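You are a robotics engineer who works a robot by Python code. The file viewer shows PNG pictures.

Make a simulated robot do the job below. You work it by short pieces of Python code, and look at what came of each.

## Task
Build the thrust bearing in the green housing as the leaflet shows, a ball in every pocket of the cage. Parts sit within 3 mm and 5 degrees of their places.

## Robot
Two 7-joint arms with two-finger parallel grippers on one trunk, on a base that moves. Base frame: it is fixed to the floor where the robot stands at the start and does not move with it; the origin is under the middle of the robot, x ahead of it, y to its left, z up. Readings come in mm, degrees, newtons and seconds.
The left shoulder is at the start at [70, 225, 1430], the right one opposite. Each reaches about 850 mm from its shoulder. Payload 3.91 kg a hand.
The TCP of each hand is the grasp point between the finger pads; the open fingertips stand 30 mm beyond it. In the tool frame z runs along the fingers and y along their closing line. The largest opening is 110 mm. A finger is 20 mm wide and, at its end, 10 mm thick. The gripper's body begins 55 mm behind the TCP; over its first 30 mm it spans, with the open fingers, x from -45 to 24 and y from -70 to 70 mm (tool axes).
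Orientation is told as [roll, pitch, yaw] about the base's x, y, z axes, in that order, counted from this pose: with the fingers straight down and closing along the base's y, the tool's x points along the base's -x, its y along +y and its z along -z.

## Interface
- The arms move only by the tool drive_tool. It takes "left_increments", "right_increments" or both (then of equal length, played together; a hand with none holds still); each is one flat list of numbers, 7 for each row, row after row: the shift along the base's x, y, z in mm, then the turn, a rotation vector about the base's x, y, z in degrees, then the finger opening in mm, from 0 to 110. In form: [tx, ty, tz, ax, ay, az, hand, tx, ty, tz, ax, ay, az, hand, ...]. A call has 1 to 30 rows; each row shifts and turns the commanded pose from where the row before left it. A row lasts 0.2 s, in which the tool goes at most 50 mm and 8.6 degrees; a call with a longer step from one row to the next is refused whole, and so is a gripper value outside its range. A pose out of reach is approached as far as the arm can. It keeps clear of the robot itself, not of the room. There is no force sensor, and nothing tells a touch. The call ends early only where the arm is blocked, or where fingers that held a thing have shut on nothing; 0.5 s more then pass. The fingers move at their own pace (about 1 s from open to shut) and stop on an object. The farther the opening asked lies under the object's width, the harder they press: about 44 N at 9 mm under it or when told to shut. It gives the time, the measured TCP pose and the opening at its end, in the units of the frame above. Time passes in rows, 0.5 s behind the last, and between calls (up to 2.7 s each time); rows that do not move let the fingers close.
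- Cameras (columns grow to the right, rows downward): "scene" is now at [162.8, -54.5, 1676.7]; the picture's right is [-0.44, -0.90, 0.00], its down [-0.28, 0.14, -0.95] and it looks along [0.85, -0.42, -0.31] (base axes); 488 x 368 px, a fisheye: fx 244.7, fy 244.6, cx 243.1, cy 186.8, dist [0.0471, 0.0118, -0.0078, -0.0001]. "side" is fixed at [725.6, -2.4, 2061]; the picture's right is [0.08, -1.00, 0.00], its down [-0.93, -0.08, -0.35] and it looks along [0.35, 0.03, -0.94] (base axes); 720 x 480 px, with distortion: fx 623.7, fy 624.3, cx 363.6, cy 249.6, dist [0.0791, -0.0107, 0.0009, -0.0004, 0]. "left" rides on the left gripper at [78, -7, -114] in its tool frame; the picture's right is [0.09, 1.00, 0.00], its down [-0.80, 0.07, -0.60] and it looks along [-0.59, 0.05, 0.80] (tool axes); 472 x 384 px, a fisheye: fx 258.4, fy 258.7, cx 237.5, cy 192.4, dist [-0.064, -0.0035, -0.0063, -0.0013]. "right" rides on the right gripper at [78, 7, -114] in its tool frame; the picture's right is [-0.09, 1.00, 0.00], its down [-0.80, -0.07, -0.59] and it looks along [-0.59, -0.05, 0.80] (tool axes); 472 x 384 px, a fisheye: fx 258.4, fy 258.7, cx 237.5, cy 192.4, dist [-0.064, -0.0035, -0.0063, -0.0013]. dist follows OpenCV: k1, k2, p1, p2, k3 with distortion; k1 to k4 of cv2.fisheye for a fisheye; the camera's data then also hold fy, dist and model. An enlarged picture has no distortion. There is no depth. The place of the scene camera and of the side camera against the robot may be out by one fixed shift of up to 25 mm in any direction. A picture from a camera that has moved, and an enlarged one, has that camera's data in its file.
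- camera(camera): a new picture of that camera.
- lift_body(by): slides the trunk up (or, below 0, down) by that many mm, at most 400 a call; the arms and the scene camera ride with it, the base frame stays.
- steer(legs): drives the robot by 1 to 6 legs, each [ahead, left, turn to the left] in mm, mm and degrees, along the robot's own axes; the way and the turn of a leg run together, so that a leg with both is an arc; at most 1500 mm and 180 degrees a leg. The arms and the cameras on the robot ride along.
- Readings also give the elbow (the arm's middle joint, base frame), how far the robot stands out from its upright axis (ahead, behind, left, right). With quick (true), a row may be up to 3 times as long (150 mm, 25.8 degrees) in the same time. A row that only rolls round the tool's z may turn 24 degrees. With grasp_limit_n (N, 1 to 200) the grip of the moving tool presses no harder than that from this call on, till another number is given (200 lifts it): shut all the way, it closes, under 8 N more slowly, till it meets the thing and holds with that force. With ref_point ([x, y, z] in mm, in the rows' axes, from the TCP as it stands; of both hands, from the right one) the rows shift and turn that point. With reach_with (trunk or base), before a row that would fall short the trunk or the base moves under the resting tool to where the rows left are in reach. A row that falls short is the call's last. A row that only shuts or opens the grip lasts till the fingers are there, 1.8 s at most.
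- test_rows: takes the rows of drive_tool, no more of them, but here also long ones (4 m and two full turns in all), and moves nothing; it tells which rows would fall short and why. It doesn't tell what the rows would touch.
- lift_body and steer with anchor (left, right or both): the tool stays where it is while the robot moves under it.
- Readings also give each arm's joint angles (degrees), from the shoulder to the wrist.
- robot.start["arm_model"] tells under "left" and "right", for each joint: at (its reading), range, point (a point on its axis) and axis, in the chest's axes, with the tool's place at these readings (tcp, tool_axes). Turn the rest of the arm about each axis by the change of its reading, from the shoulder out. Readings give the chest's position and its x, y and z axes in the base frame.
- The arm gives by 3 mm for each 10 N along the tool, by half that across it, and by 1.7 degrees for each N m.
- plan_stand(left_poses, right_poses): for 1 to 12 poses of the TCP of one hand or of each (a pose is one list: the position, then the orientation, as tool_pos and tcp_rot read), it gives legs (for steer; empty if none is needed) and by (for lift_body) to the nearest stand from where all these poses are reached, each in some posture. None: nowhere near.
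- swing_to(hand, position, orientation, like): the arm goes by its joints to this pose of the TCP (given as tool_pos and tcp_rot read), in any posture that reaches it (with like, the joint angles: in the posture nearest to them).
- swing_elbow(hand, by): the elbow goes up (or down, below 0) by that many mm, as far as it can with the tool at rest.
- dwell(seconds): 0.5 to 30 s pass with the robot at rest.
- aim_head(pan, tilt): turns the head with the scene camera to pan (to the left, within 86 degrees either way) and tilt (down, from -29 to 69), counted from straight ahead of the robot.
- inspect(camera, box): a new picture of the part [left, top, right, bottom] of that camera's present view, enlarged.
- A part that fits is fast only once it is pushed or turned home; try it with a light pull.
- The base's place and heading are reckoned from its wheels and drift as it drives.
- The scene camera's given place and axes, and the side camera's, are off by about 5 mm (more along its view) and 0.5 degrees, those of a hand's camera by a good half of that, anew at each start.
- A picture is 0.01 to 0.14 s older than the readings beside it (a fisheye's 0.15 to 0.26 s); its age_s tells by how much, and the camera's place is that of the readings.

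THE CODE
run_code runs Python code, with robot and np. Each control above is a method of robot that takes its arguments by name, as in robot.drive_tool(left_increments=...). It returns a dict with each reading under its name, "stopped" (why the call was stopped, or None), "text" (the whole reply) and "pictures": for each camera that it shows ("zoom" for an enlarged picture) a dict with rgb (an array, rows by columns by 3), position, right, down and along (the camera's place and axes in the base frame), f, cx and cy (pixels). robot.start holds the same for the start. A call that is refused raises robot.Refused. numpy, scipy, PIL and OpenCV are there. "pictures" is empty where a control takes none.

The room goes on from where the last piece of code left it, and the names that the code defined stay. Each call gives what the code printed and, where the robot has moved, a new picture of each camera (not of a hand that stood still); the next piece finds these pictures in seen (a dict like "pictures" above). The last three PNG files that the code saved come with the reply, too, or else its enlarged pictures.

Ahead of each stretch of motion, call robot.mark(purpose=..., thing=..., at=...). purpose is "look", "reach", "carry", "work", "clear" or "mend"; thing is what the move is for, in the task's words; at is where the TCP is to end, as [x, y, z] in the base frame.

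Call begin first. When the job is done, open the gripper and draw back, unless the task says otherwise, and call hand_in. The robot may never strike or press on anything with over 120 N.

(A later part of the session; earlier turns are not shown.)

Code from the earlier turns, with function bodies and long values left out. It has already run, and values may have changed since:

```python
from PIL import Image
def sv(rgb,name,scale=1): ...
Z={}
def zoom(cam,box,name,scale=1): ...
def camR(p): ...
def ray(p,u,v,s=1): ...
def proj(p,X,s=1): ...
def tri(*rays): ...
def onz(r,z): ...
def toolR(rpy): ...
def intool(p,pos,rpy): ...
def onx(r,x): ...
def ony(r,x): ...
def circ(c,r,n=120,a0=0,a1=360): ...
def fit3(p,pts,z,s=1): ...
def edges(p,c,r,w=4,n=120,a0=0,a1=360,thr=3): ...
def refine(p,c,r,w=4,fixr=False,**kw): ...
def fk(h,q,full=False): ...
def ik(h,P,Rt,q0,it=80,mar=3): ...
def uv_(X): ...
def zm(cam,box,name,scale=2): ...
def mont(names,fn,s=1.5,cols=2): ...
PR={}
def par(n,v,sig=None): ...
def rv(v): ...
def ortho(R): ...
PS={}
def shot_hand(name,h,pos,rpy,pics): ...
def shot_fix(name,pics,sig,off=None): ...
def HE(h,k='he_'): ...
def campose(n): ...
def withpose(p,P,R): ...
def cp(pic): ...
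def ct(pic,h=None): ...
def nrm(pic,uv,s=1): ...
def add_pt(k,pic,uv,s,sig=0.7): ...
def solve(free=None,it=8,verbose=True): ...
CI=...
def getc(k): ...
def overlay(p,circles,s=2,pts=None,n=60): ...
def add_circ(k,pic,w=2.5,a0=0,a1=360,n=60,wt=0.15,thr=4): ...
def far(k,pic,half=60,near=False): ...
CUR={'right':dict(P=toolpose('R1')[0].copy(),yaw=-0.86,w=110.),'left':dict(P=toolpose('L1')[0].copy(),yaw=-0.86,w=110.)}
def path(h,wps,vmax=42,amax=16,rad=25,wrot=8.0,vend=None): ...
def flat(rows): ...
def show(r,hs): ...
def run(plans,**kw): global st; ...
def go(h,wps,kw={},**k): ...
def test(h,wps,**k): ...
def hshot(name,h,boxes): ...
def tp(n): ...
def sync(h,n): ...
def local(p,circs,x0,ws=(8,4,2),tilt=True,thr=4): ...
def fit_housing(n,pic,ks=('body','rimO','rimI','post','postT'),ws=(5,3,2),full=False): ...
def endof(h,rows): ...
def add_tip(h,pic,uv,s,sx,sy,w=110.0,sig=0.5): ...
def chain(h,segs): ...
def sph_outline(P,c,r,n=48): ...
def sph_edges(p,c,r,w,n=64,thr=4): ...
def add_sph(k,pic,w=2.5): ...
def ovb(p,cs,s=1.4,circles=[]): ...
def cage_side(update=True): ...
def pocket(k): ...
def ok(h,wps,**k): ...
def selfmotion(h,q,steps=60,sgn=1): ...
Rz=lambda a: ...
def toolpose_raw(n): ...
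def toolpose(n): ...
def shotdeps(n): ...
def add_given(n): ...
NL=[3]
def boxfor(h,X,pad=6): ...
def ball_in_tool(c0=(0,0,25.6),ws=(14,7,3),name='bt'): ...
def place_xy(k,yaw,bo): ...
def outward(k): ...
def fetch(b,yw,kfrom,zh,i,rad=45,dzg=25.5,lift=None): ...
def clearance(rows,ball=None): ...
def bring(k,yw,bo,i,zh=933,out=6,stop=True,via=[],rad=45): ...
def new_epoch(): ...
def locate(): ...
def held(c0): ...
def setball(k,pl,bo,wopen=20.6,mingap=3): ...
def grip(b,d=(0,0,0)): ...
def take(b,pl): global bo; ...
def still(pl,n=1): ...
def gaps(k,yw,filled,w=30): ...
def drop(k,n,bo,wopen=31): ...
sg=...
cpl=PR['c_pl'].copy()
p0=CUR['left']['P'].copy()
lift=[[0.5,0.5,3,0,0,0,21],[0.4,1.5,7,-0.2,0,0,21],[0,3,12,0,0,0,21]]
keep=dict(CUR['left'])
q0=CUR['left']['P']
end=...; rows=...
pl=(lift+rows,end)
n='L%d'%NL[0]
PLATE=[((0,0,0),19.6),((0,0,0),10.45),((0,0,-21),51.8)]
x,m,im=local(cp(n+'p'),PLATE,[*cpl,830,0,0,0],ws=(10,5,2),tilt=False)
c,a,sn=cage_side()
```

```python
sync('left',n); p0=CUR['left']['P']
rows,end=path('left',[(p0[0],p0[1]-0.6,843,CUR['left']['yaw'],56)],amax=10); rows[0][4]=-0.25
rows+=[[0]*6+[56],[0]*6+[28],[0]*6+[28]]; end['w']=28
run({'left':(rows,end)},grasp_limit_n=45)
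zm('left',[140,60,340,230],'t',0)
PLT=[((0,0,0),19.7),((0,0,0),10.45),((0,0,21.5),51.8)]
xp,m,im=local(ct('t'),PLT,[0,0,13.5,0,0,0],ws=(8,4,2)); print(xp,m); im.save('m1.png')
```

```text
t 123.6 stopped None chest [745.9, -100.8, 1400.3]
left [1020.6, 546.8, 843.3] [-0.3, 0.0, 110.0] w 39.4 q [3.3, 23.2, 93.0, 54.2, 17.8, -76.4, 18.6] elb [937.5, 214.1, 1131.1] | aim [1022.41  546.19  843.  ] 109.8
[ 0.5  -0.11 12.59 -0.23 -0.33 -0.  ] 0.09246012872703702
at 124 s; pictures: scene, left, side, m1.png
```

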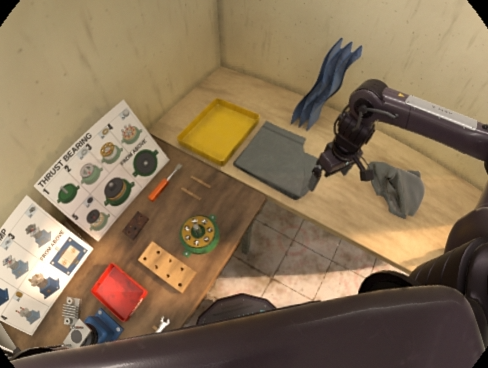

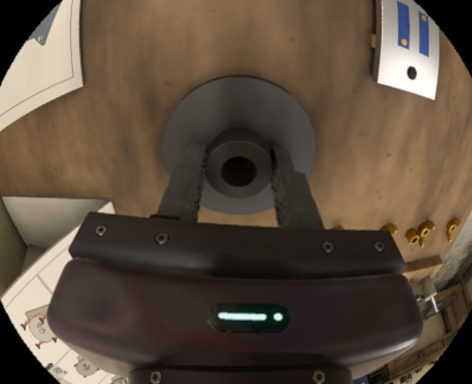

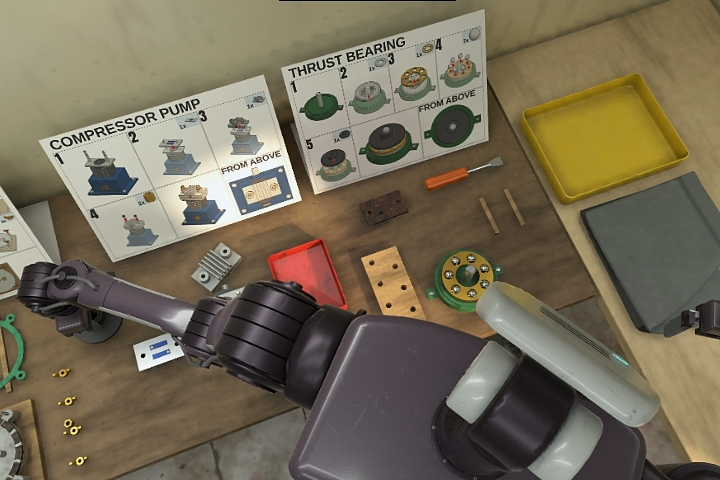

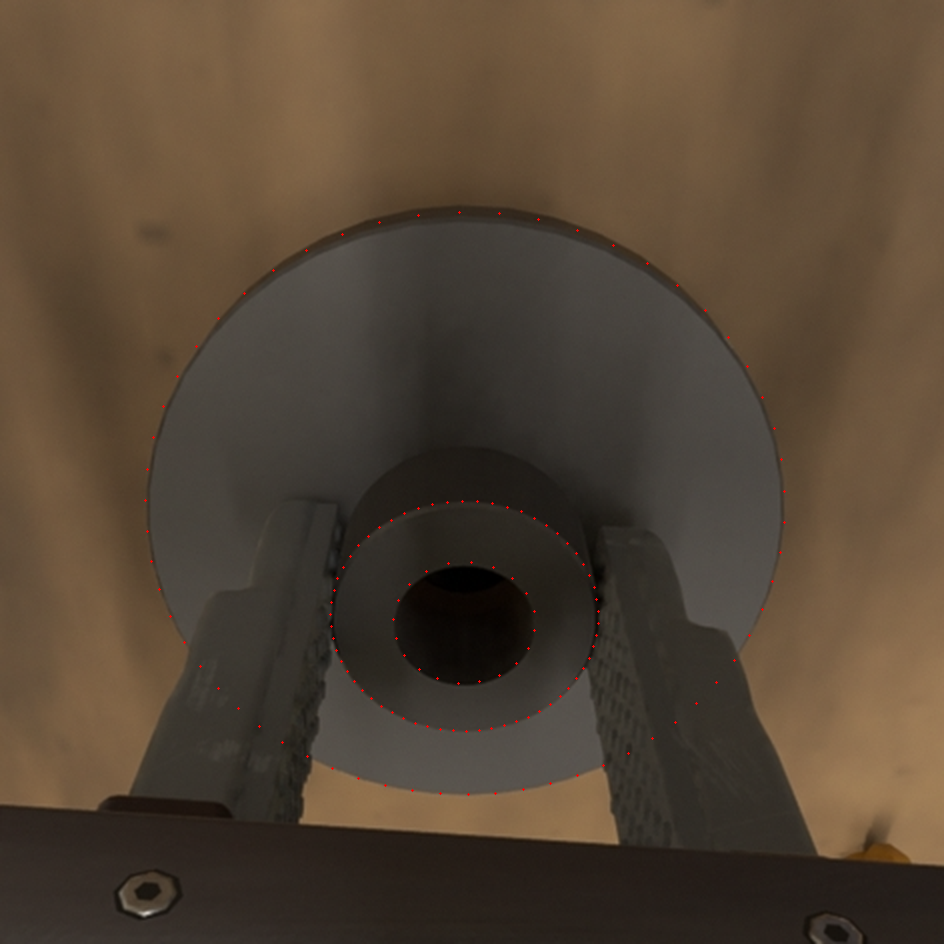

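```python
def bore_in_tool():
    zm('left',[193,125,283,215],'t',0); p=ct('t'); out=[]
    for z in(13.0,13.6,14.2):
        c,r,E,m=refine(p,[-0.3,-0.1,z],10.5,8); print('bore',c,round(r,2),len(E),round(m,3)); out.append((c,r))
    return out[1][0],overlay(p,[out[1],(out[1][0],19.6),(out[1][0]+[0,0,21],20)],1.4)
cb,im0=bore_in_tool()
ch=PR['c_h'].copy(); p0=CUR['left']['P']; t=ch-(toolR([0,0,20])@cb)[:2]
robot.mark(purpose="carry",thing="top plate onto the post and the balls",at=[*map(float,t),890.])
pl=still(path('left',[(p0[0],p0[1],965,110,28),(1175,355,990,82,28),(1220,120,990,52,28),(*(t+[2,0]),975,20,28),(*(t+[2,0]),941,20,28)],rad=[55,100,100,20],vmax=45,amax=14,vend=8))
tt=robot.test_rows(left_increments=flat(pl[0]))['text']; print(len(pl[0]),tt)
if tt.startswith('every') and len(pl[0])<=30:
    run({'left':pl}); new_epoch(); n,im=locate(); cb,im1=bore_in_tool(); P,R=toolpose(n); print('bore bottom - post',P+R@(cb+[0,0,30])-np.r_[ch,PR['z_post']])
    mont([im0,im1,im],'m1.png',1)
```

```text
bore [-0.27 -0.09 13.  ] 10.42 120 0.028
bore [-0.65 -0.06 13.6 ] 10.47 120 0.029
bore [-1.02 -0.02 14.2 ] 10.52 120 0.029
27 every row is in reach
t 130.2 stopped None chest [745.1, -105.6, 1401.2]
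left [1154.0, -206.5, 940.8] [-0.2, 0.1, 20.3] w 39.3 q [3.7, -0.8, -31.1, 94.3, 10.3, -97.6, 60.0] elb [908.2, 62.9, 1102.3] | aim [1157.49 -206.8   941.  ] 20.0
L27 [1154.43 -207.58  940.65] [-0.2   0.06 20.18] cage [1157.23 -206.51] [194.05] {'body': 0.5, 'rimO': 0.9, 'c2O': 0.3}
bore [-0.34 -0.04 13.  ] 10.44 120 0.029
bore [-0.71 -0.01 13.6 ] 10.49 120 0.029
bore [-1.09  0.03 14.2 ] 10.54 120 0.029
bore bottom - post [-1.01 -0.87  9.24]
at 130 s; pictures: scene, left, side, m1.png
```

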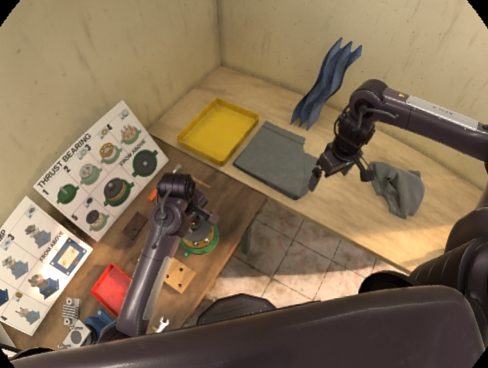

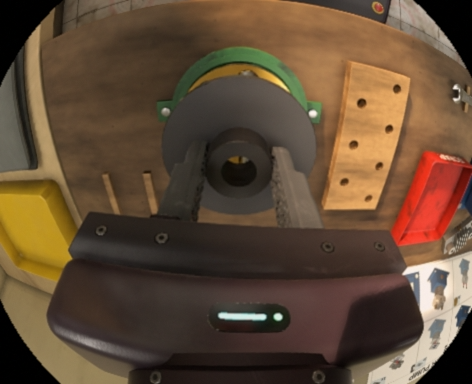

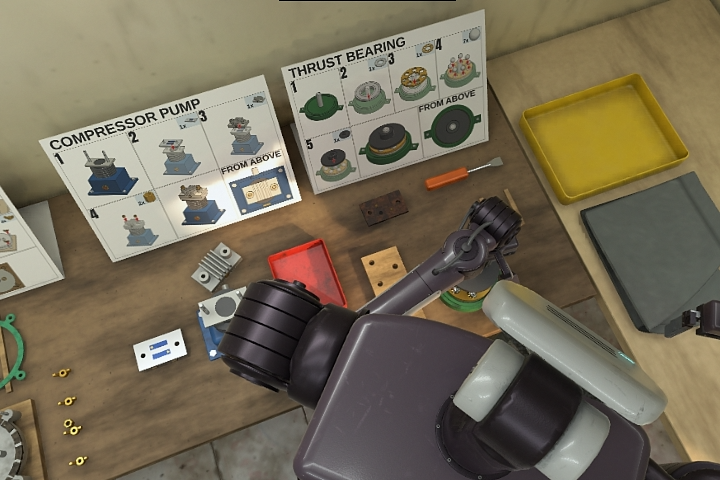

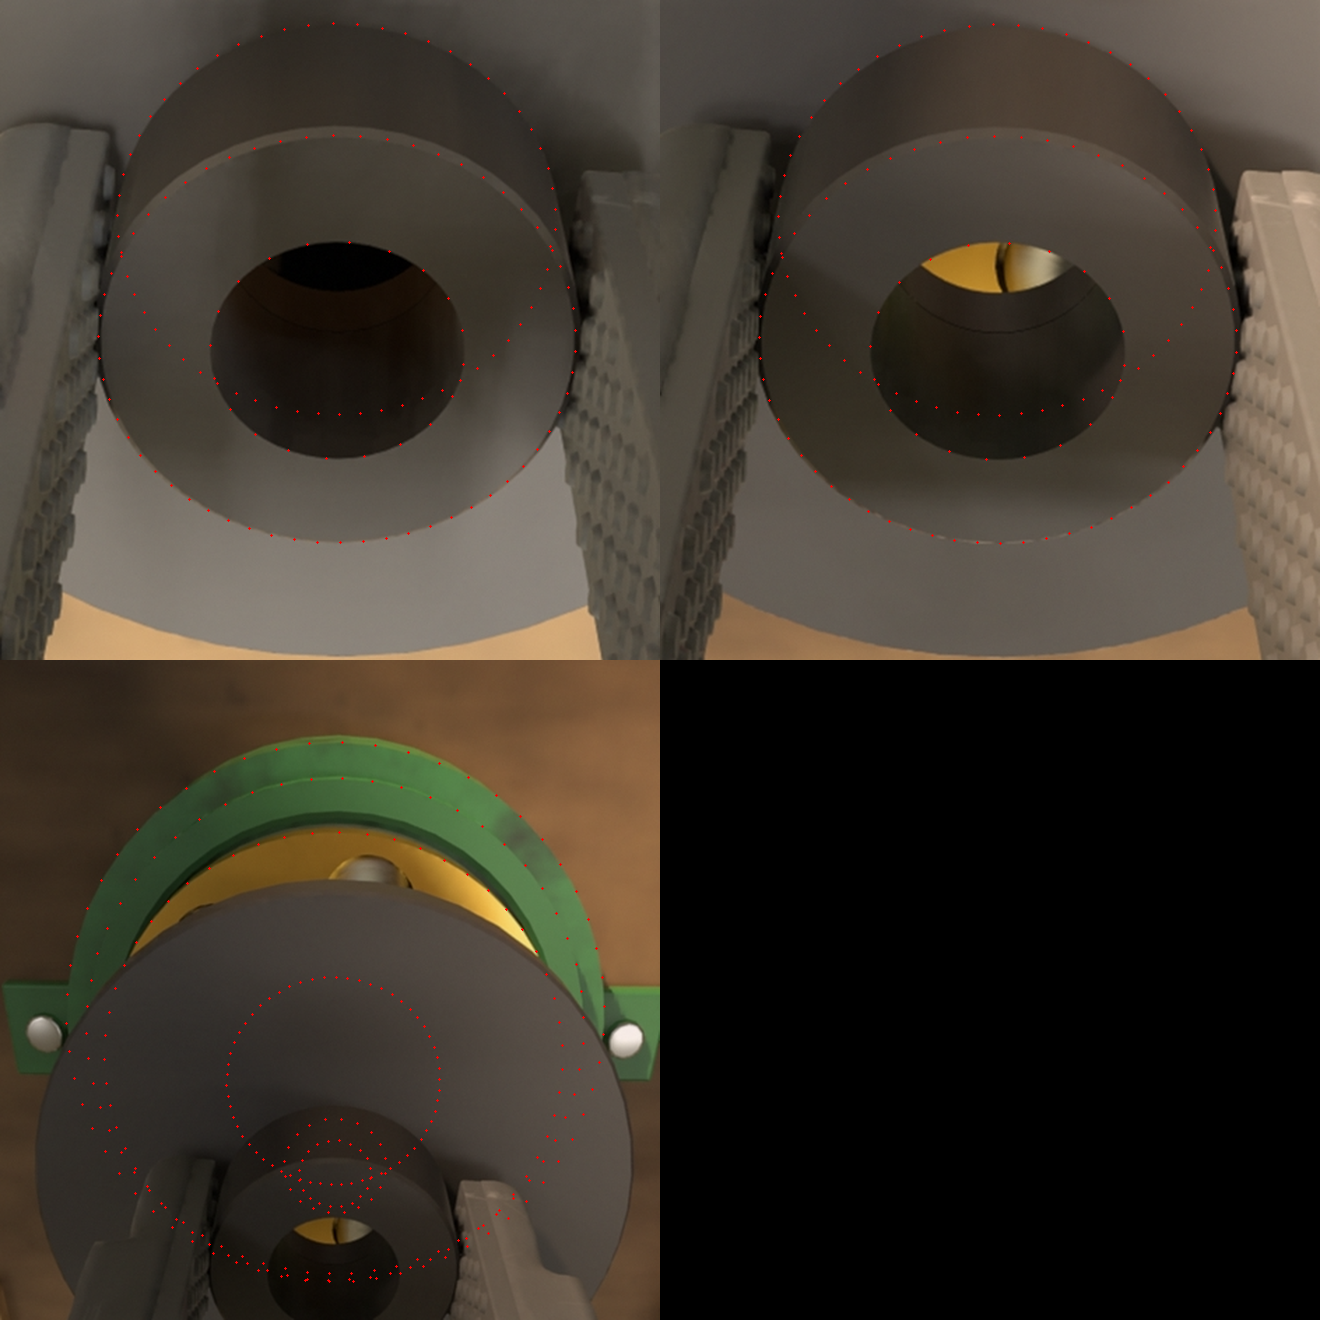

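```python
sync('left',n)
rows=[[1.0,0.8,-2,0.15,0,0,28],[0,0,-4,0,0,0,28],[0,0,-4,0,0,0,28],[0,0,-4,0,0,0,28],[0,0,-4,0,0,0,28],[0,0,-3,0,0,0,28]]
run({'left':(rows,endof('left',rows))}); n,im=locate(); cb,im1=bore_in_tool(); P,R=toolpose(n); print('bore bottom - post',P+R@(cb+[0,0,30])-np.r_[ch,PR['z_post']])
zm('right',[400,100,471,185],'t2',0)
mont([im1,im,Image.fromarray(Z['t2']['rgb']).resize((660,660),Image.LANCZOS)],'m1.png',0.9,3)
```

```text
t 131.7 stopped None chest [744.9, -105.8, 1401.2]
left [1155.9, -205.7, 918.8] [-0.3, 0.2, 20.3] w 39.3 q [3.3, -1.3, -30.3, 91.0, 10.2, -94.1, 59.2] elb [905.0, 63.4, 1104.5] | aim [1155.43 -206.78  919.65] 20.2
L28 [1155.73 -205.89  919.05] [-0.31  0.18 20.15] cage [1157.15 -206.46] [194.05] {'body': 0.6, 'rimO': 0.5, 'post': 1.4, 'postT': 1.8, 'c2O': 0.4, 'c2I': 1.0}
bore [-0.35 -0.04 13.  ] 10.43 120 0.028
bore [-0.72 -0.   13.6 ] 10.48 120 0.028
bore [-1.1   0.03 14.2 ] 10.53 120 0.029
bore bottom - post [  0.24   0.72 -12.36]
at 132 s; pictures: scene, left, side, m1.png
```

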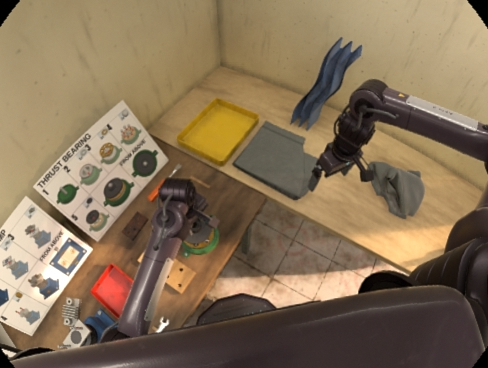

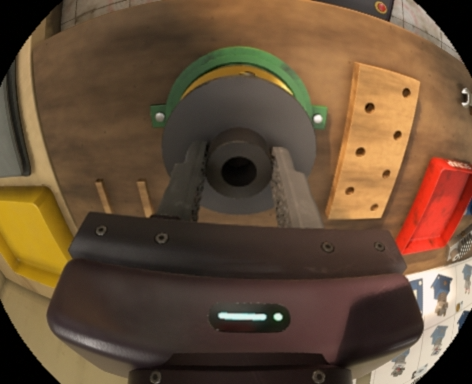

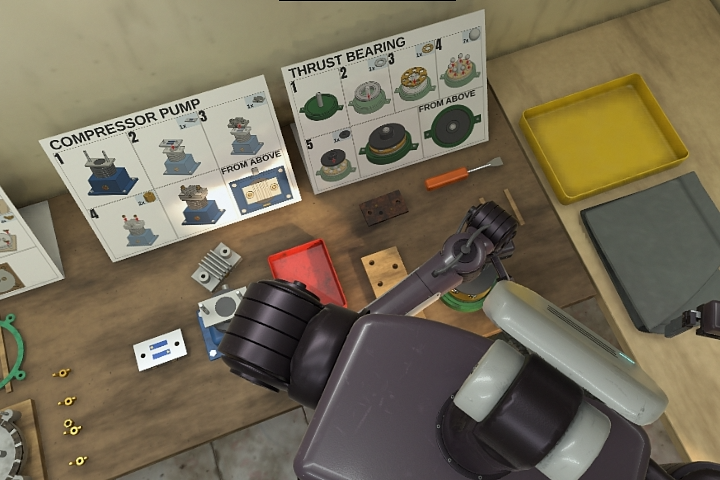

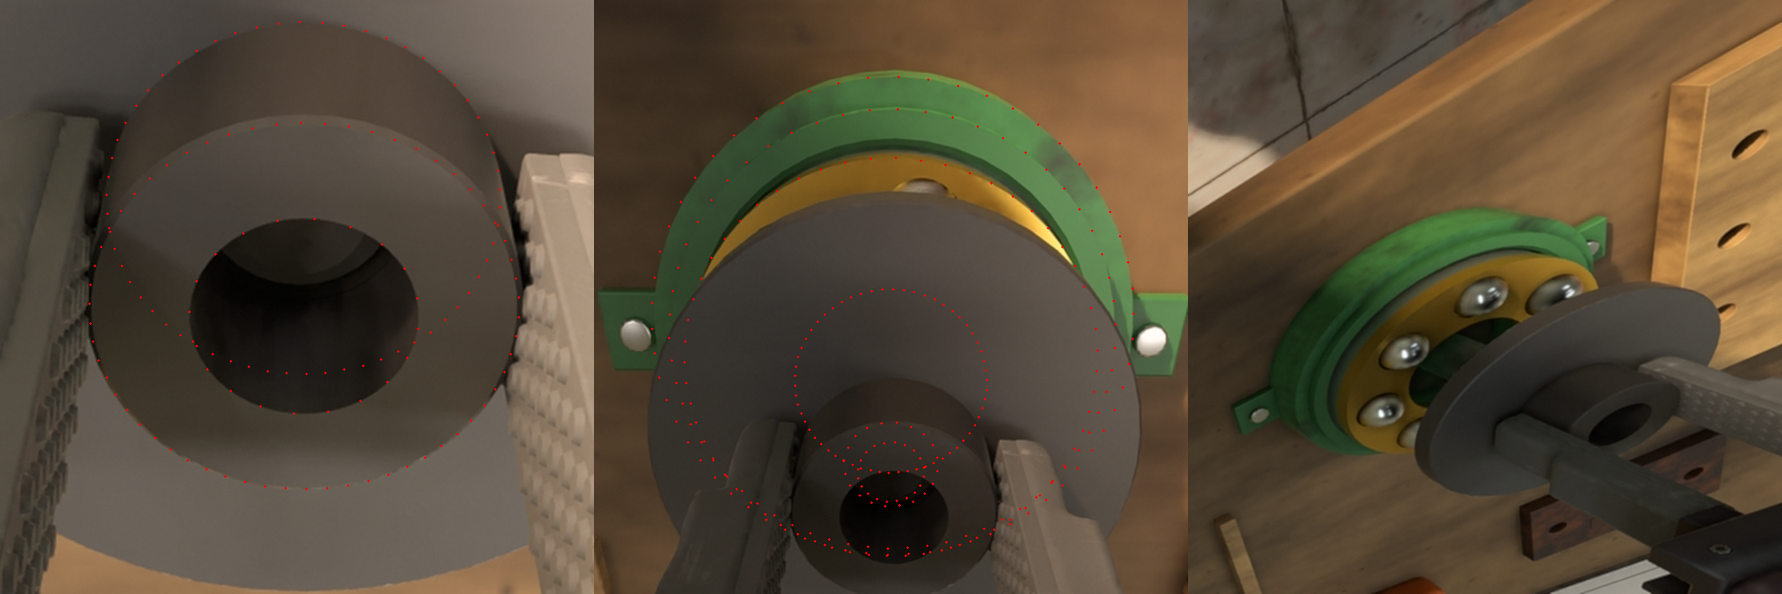

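```python
rows=[[0,-0.4,-4,0.15,-0.1,0,28],[0,0,-7,0,0,0,28],[0,0,-7,0,0,0,28],[0,0,-5,0,0,0,28],[0,0,-3.5,0,0,0,28],[0,0,-2.5,0,0,0,28],[0,0,-1.5,0,0,0,28],[0,0,-1,0,0,0,28],[0]*6+[28]]
run({'left':(rows,endof('left',rows))}); new_epoch(); n,im=locate(); P,R=toolpose(n); print('bore bottom',P+R@(cb+[0,0,30]),ch)
zm('right',[400,100,471,185],'t2',0); zm('left',[193,125,283,215],'t',0)
mont([Image.fromarray(Z['t']['rgb']).resize((660,660),Image.LANCZOS),im,Image.fromarray(Z['t2']['rgb']).resize((660,660),Image.LANCZOS)],'m1.png',0.9,3)
```

```text
t 133.6 stopped None chest [744.0, -104.2, 1400.2]
left [1156.2, -206.7, 891.3] [-0.2, 0.1, 20.3] w 39.3 q [3.5, -2.2, -29.9, 85.8, 10.1, -89.6, 58.9] elb [906.3, 55.8, 1102.0] | aim [1155.43 -207.18  888.15] 20.2
L29 [1156.02 -207.08  891.81] [-0.19  0.07 20.18] cage [1157.25 -206.68] [194.05] {'body': 0.3, 'rimO': 0.5, 'post': 0.4, 'postT': 0.4, 'c2O': 0.6, 'c2I': 1.6}
bore bottom [1156.7  -206.99  848.21] [1156.12 -206.63]
at 134 s; pictures: scene, left, side, m1.png
```

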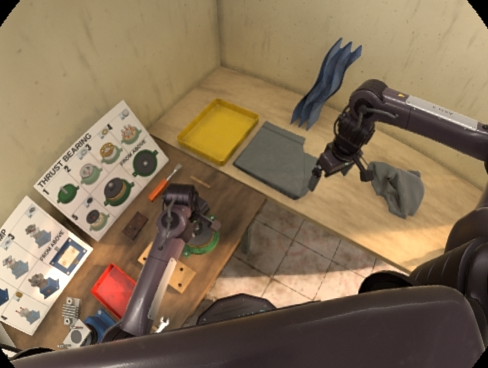

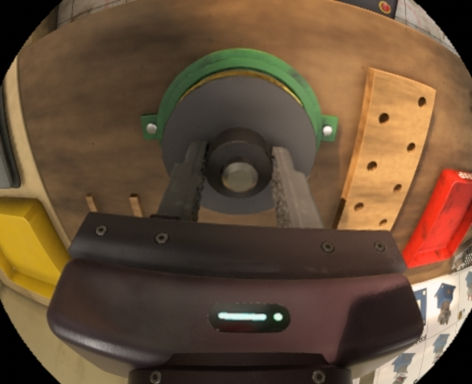

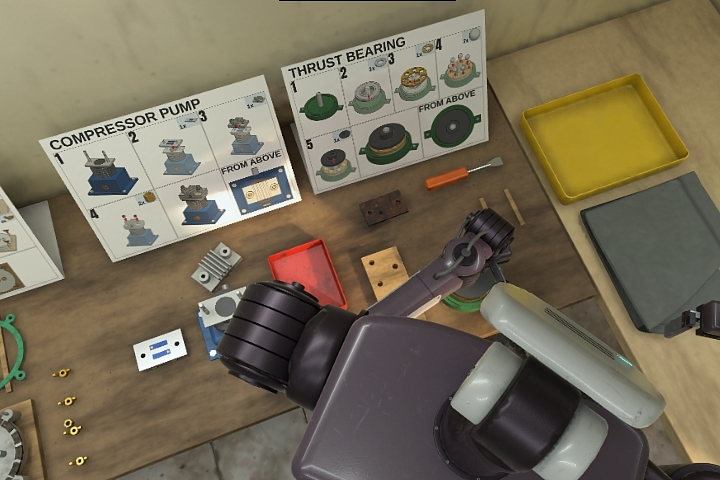

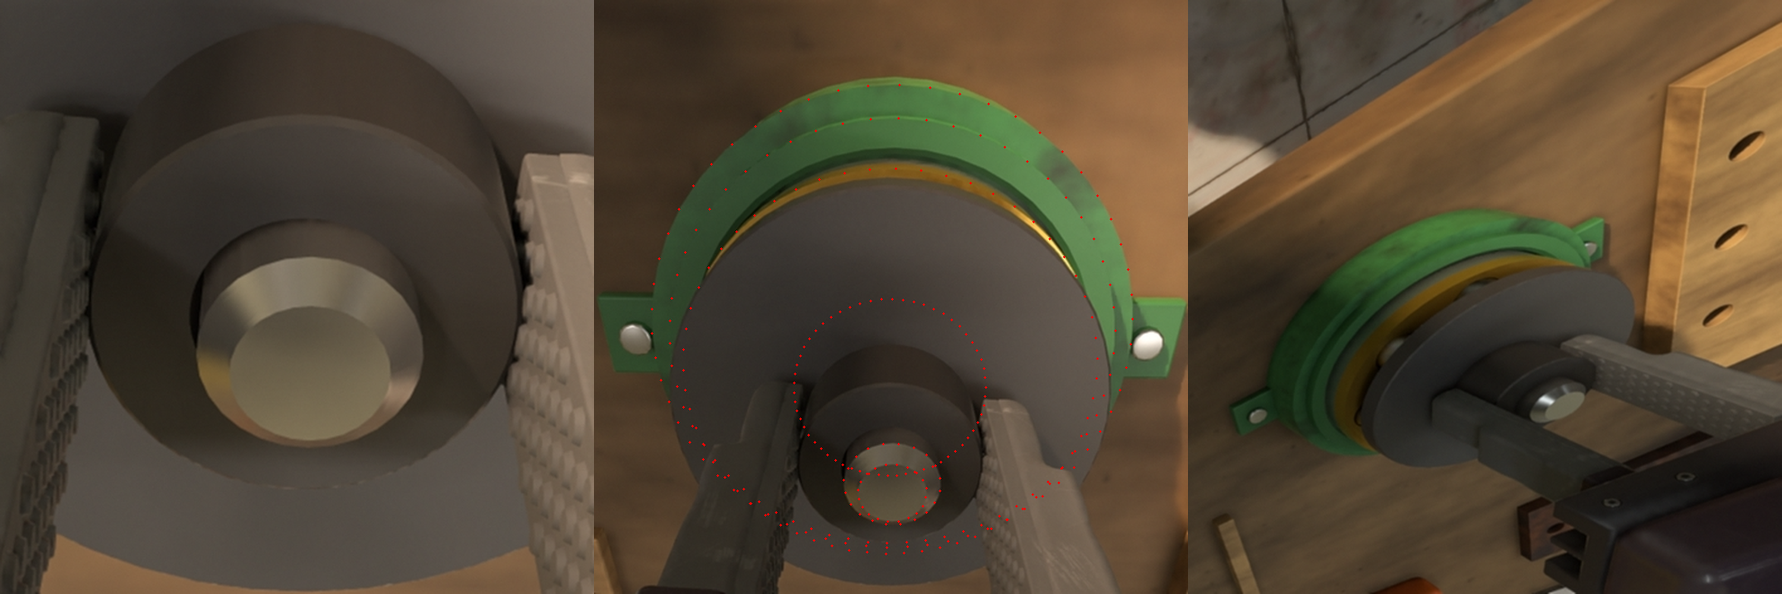

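```python
robot.mark(purpose="clear",thing="top plate",at=[1090,-20,1000])
pre=[[0,0,2,0,0,0,28],[0]*6+[64]]; p0=CUR['left']['P']
pl=chain('left',[pre,([(p0[0],p0[1],975,20,64),(1090,-20,1000,20,64)],dict(rad=35,vmax=40,amax=9,vend=12))])
tt=robot.test_rows(left_increments=flat(pl[0]))['text']; print(tt)
if tt.startswith('every'):
    run({'left':pl})
    zm('scene',[170,205,230,265],'Fs',0); zm('side',[410,240,525,318],'Fd',0); PS['Fd']='side'; shot_fix('SF',['Fs'],[4]*3+[.5]*3,'sceneoff')
    hshot('RF','right',{'h':[400,100,471,185]}); b=boxfor('left',np.vstack([circ(*getc('body'),24),circ(*getc('post'),8)])); hshot('LF','left',{'h':b})
    for n,pic,ws in(('SF','Fs',(10,6,3,2)),('RF','RFh',(5,3,2)),('LF','LFh',(6,3,2))): fit_housing(n,pic,ks=('body','rimO','post','postT'),ws=ws)
    ims=[]
    for pic in('Fs','Fd','RFh','LFh'):
        p=cp(pic); a=np.degrees(np.arctan2(*(np.array(p['position'])[:2]-ch)[::-1]))
        c,r,E,m=refine(p,[*PR['c_cage2'],PR['z_cage2'][0]],52.96,3,fixr=True,a0=a-60,a1=a+60)
        c2,r2,E2,m2=refine(p,[*ch,857.2],51.8,3)
        print(pic,'cage-post',c[:2]-ch,round(m,2),'plate-post',c2[:2]-ch,round(r2,2),round(m2,2))
        ims.append(Image.fromarray(Z[pic]['rgb']))
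    mont(ims,'m1.png',1.3)
```

```text
every row is in reach
t 137.0 stopped None chest [744.0, -104.2, 1400.3]
left [1091.1, -19.4, 998.8] [-0.2, 0.1, 20.3] w 64.5 q [-26.9, 7.4, -10.4, 131.1, 8.7, -103.2, 43.2] elb [780.7, 159.3, 1126.0] | aim [1090.  -20. 1000.] 20.0
Traceback (most recent call last):
  File "code26", line 7, in fit_housing
    print(n,*tp(n),{k:round(float(np.median(np.abs(RES['c_%s_%s'%(k,pic)][0]()))),1) for k in ks if 'c_%s_%s'%(k,pic) in RES})
             ~~^^^
  File "code23", line 6, in tp
    P,R=toolpose(n); return P,Rot.from_matrix(R@R0.T).as_euler('xyz',degrees=True)
        ~~~~~~~~^^^
  File "code42", line 5, in toolpose
    P,R=toolpose_raw(n)
        ~~~~~~~~~~~~^^^
  File "code42", line 3, in toolpose_raw
    s=SH[n]; d=PR['s_'+n]; return s['pos']+d[:3],rv(d[3:])@s['R']
                                  ~^^^^^^^
KeyError: 'pos'
at 137 s; pictures: scene, left, side, 332_zoom.png, 333_zoom.png, 334_zoom.png
```

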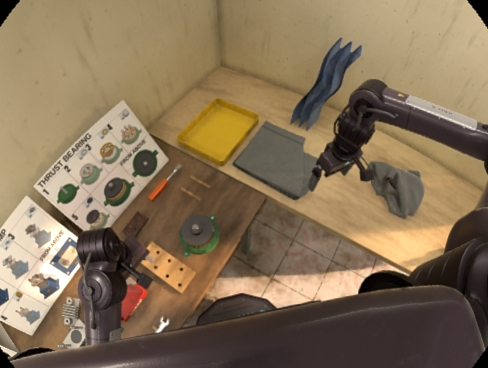

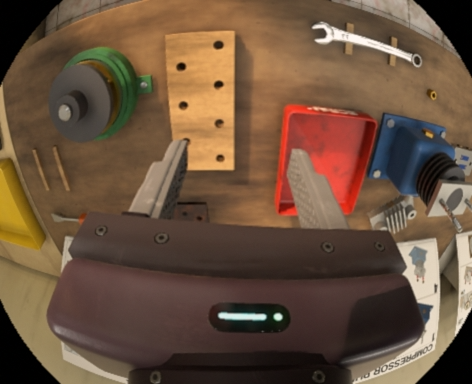

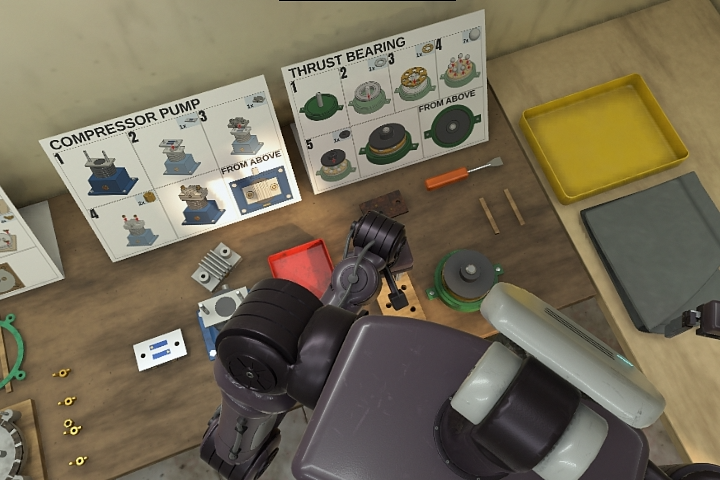

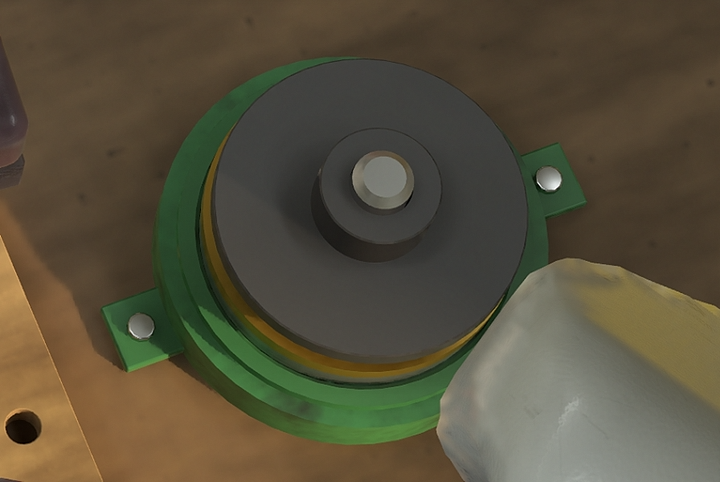

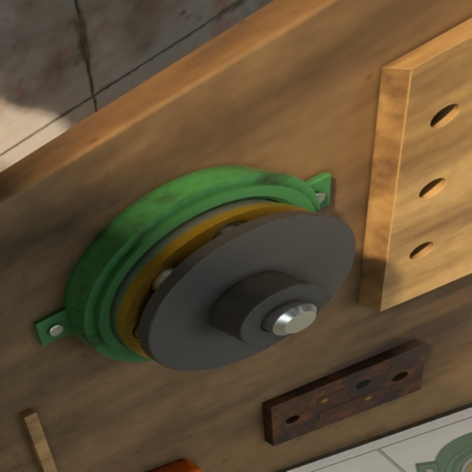

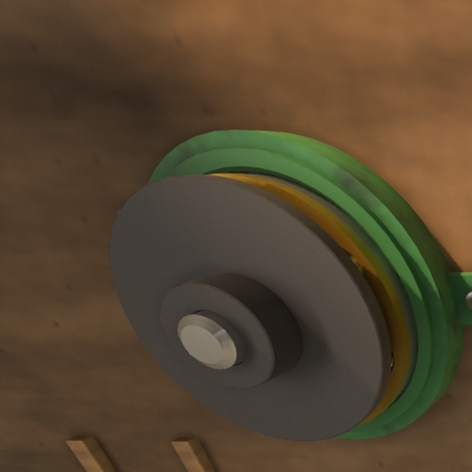

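```python
for n,pic,ws in(('RF','RFh',(5,3,2)),('LF','LFh',(6,3,2))): fit_housing(n,pic,ks=('body','rimO','post','postT'),ws=ws)
ims=[]
for pic in('Fs','Fd','RFh','LFh'):
    p=cp(pic); a=np.degrees(np.arctan2(*(np.array(p['position'])[:2]-ch)[::-1]))
    c,r,E,m=refine(p,[*PR['c_cage2'],PR['z_cage2'][0]],52.96,3,fixr=True,a0=a-60,a1=a+60)
    x,m2,_=local(p,[((0,0,0),19.6),((0,0,-21),51.7)],[*ch,878.2,0,0,0],ws=(3,2))
    print(pic,'cage-post',c[:2]-ch,round(m,2),'| plate-post',x[:2]-ch,'hub top',round(x[2],1),'tilt',x[3:5],round(m2,2))
    ims.append(overlay(p,[(np.r_[ch,PR['z_cage2']],52.96),(np.r_[ch,857.2],51.7)],1.3,n=36))
mont(ims,'m1.png',1)
now=robot.camera(camera='side')['pictures']['side']['rgb']
sv((now.astype(float)+robot.start['pictures']['side']['rgb'])/2,'m2.png',1.6)
```

```text
RF [1016.29 -578.24 1039.  ] [ 0.13 -0.05 -8.2 ] {'body': 0.3, 'rimO': 0.3, 'post': 0.2, 'postT': 0.2}
LF [1091.39  -21.01  999.4 ] [-0.21  0.09 20.11] {'body': 0.3, 'rimO': 0.4, 'post': 0.3, 'postT': 0.3}
Fs cage-post [1.2  0.05] 0.1 | plate-post [ 0.94 -0.48] hub top 875.8 tilt [ 0.75 -0.47] 0.13
Fd cage-post [ 1.1  -0.02] 0.08 | plate-post [-0.01 -0.49] hub top 877.8 tilt [ 0.56 -0.48] 0.09
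RFh cage-post [1.28 0.01] 0.15 | plate-post [0.93 0.78] hub top 877.0 tilt [ 0.58 -0.2 ] 0.15
LFh cage-post [1.2  0.03] 0.1 | plate-post [ 0.19 -0.13] hub top 878.0 tilt [-0.27 -0.31] 0.12
at 137 s; pictures: m1.png, m2.png
```

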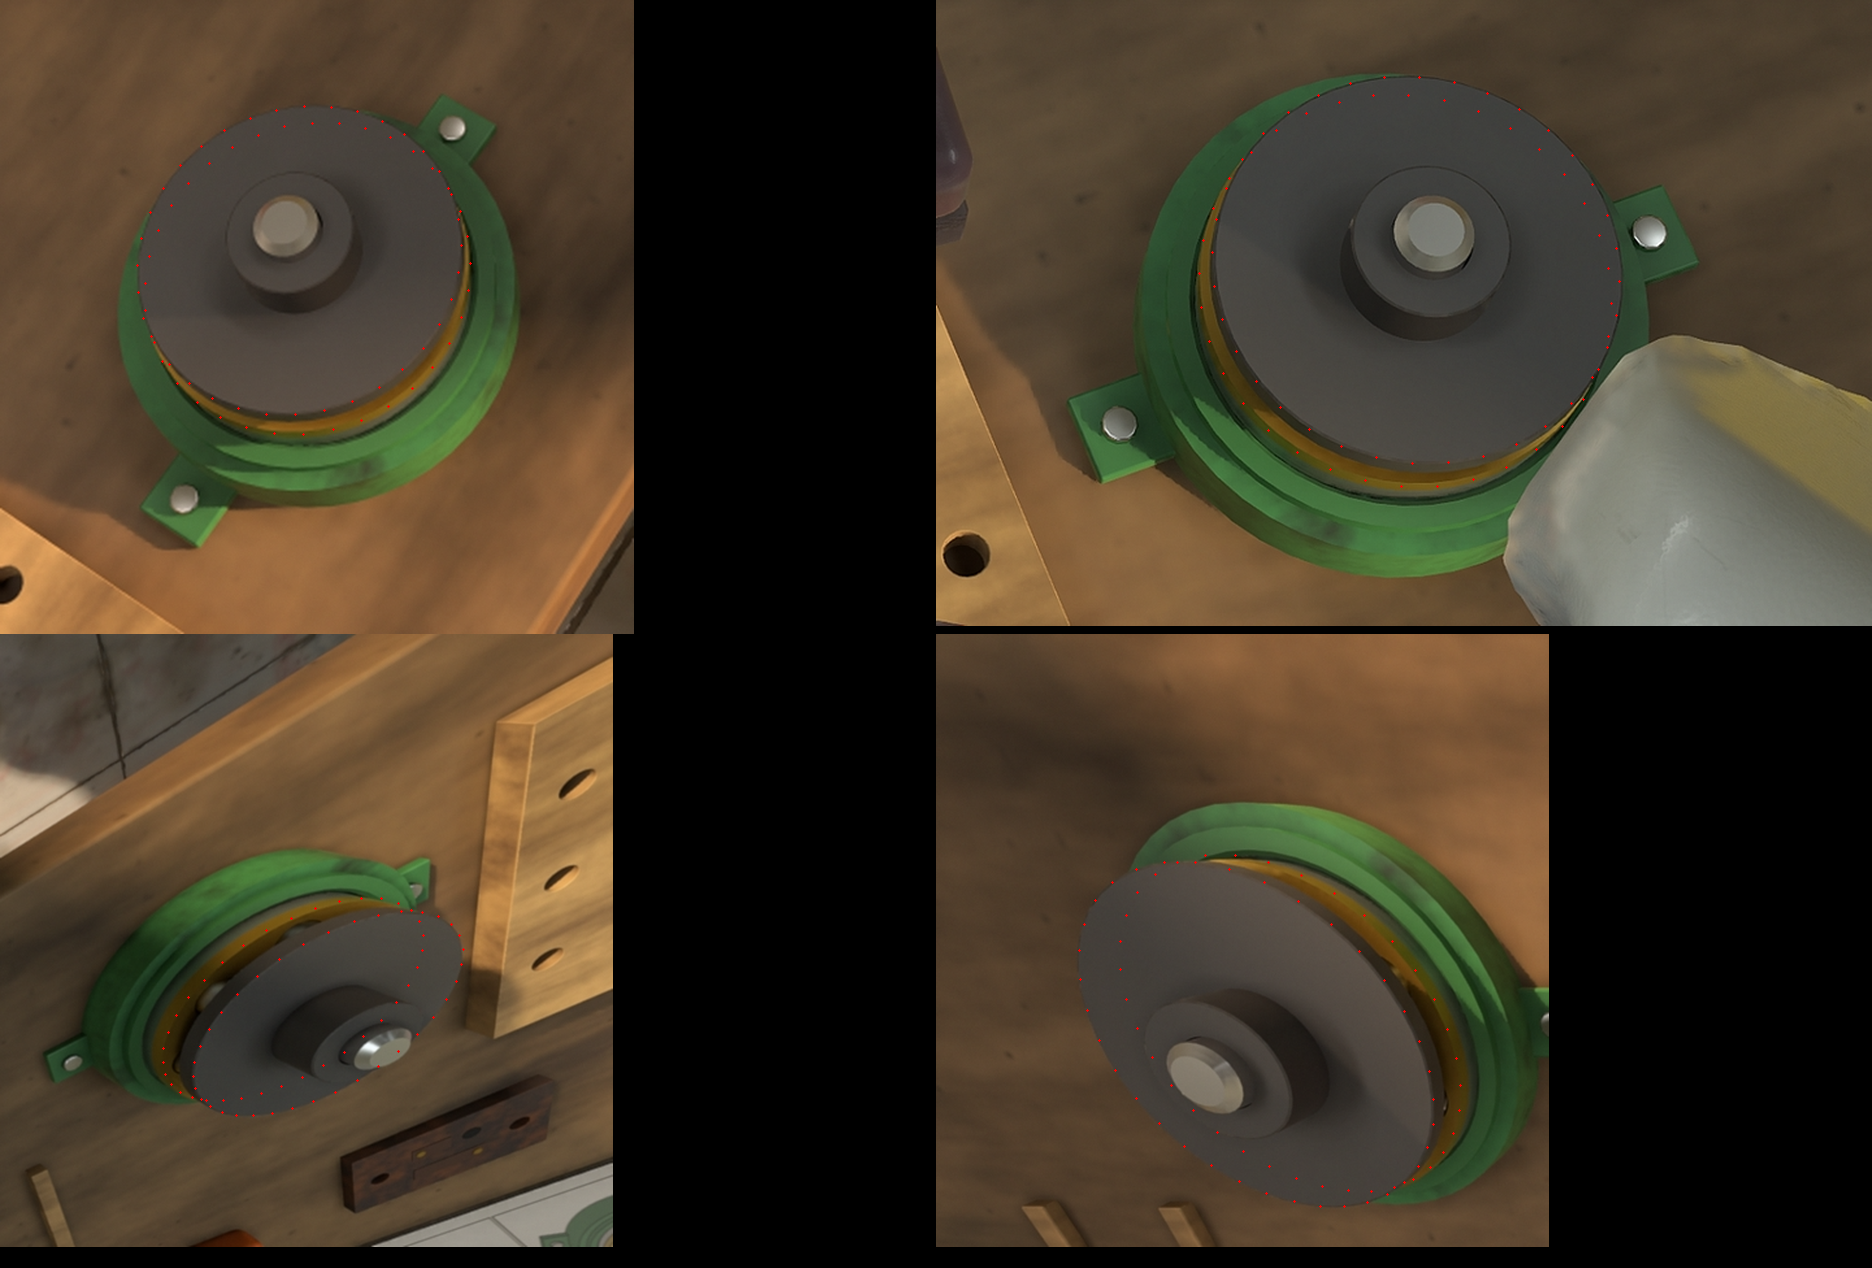

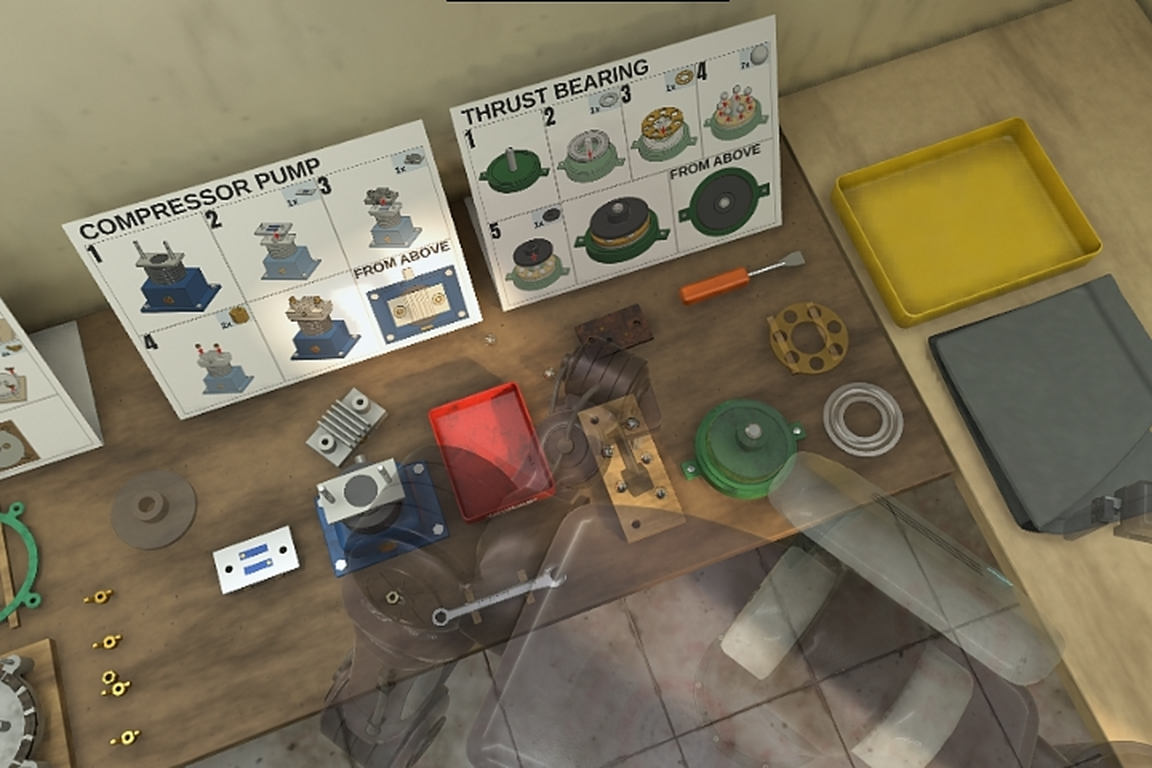

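Request:
hand_in()

```text
Handed in.
```

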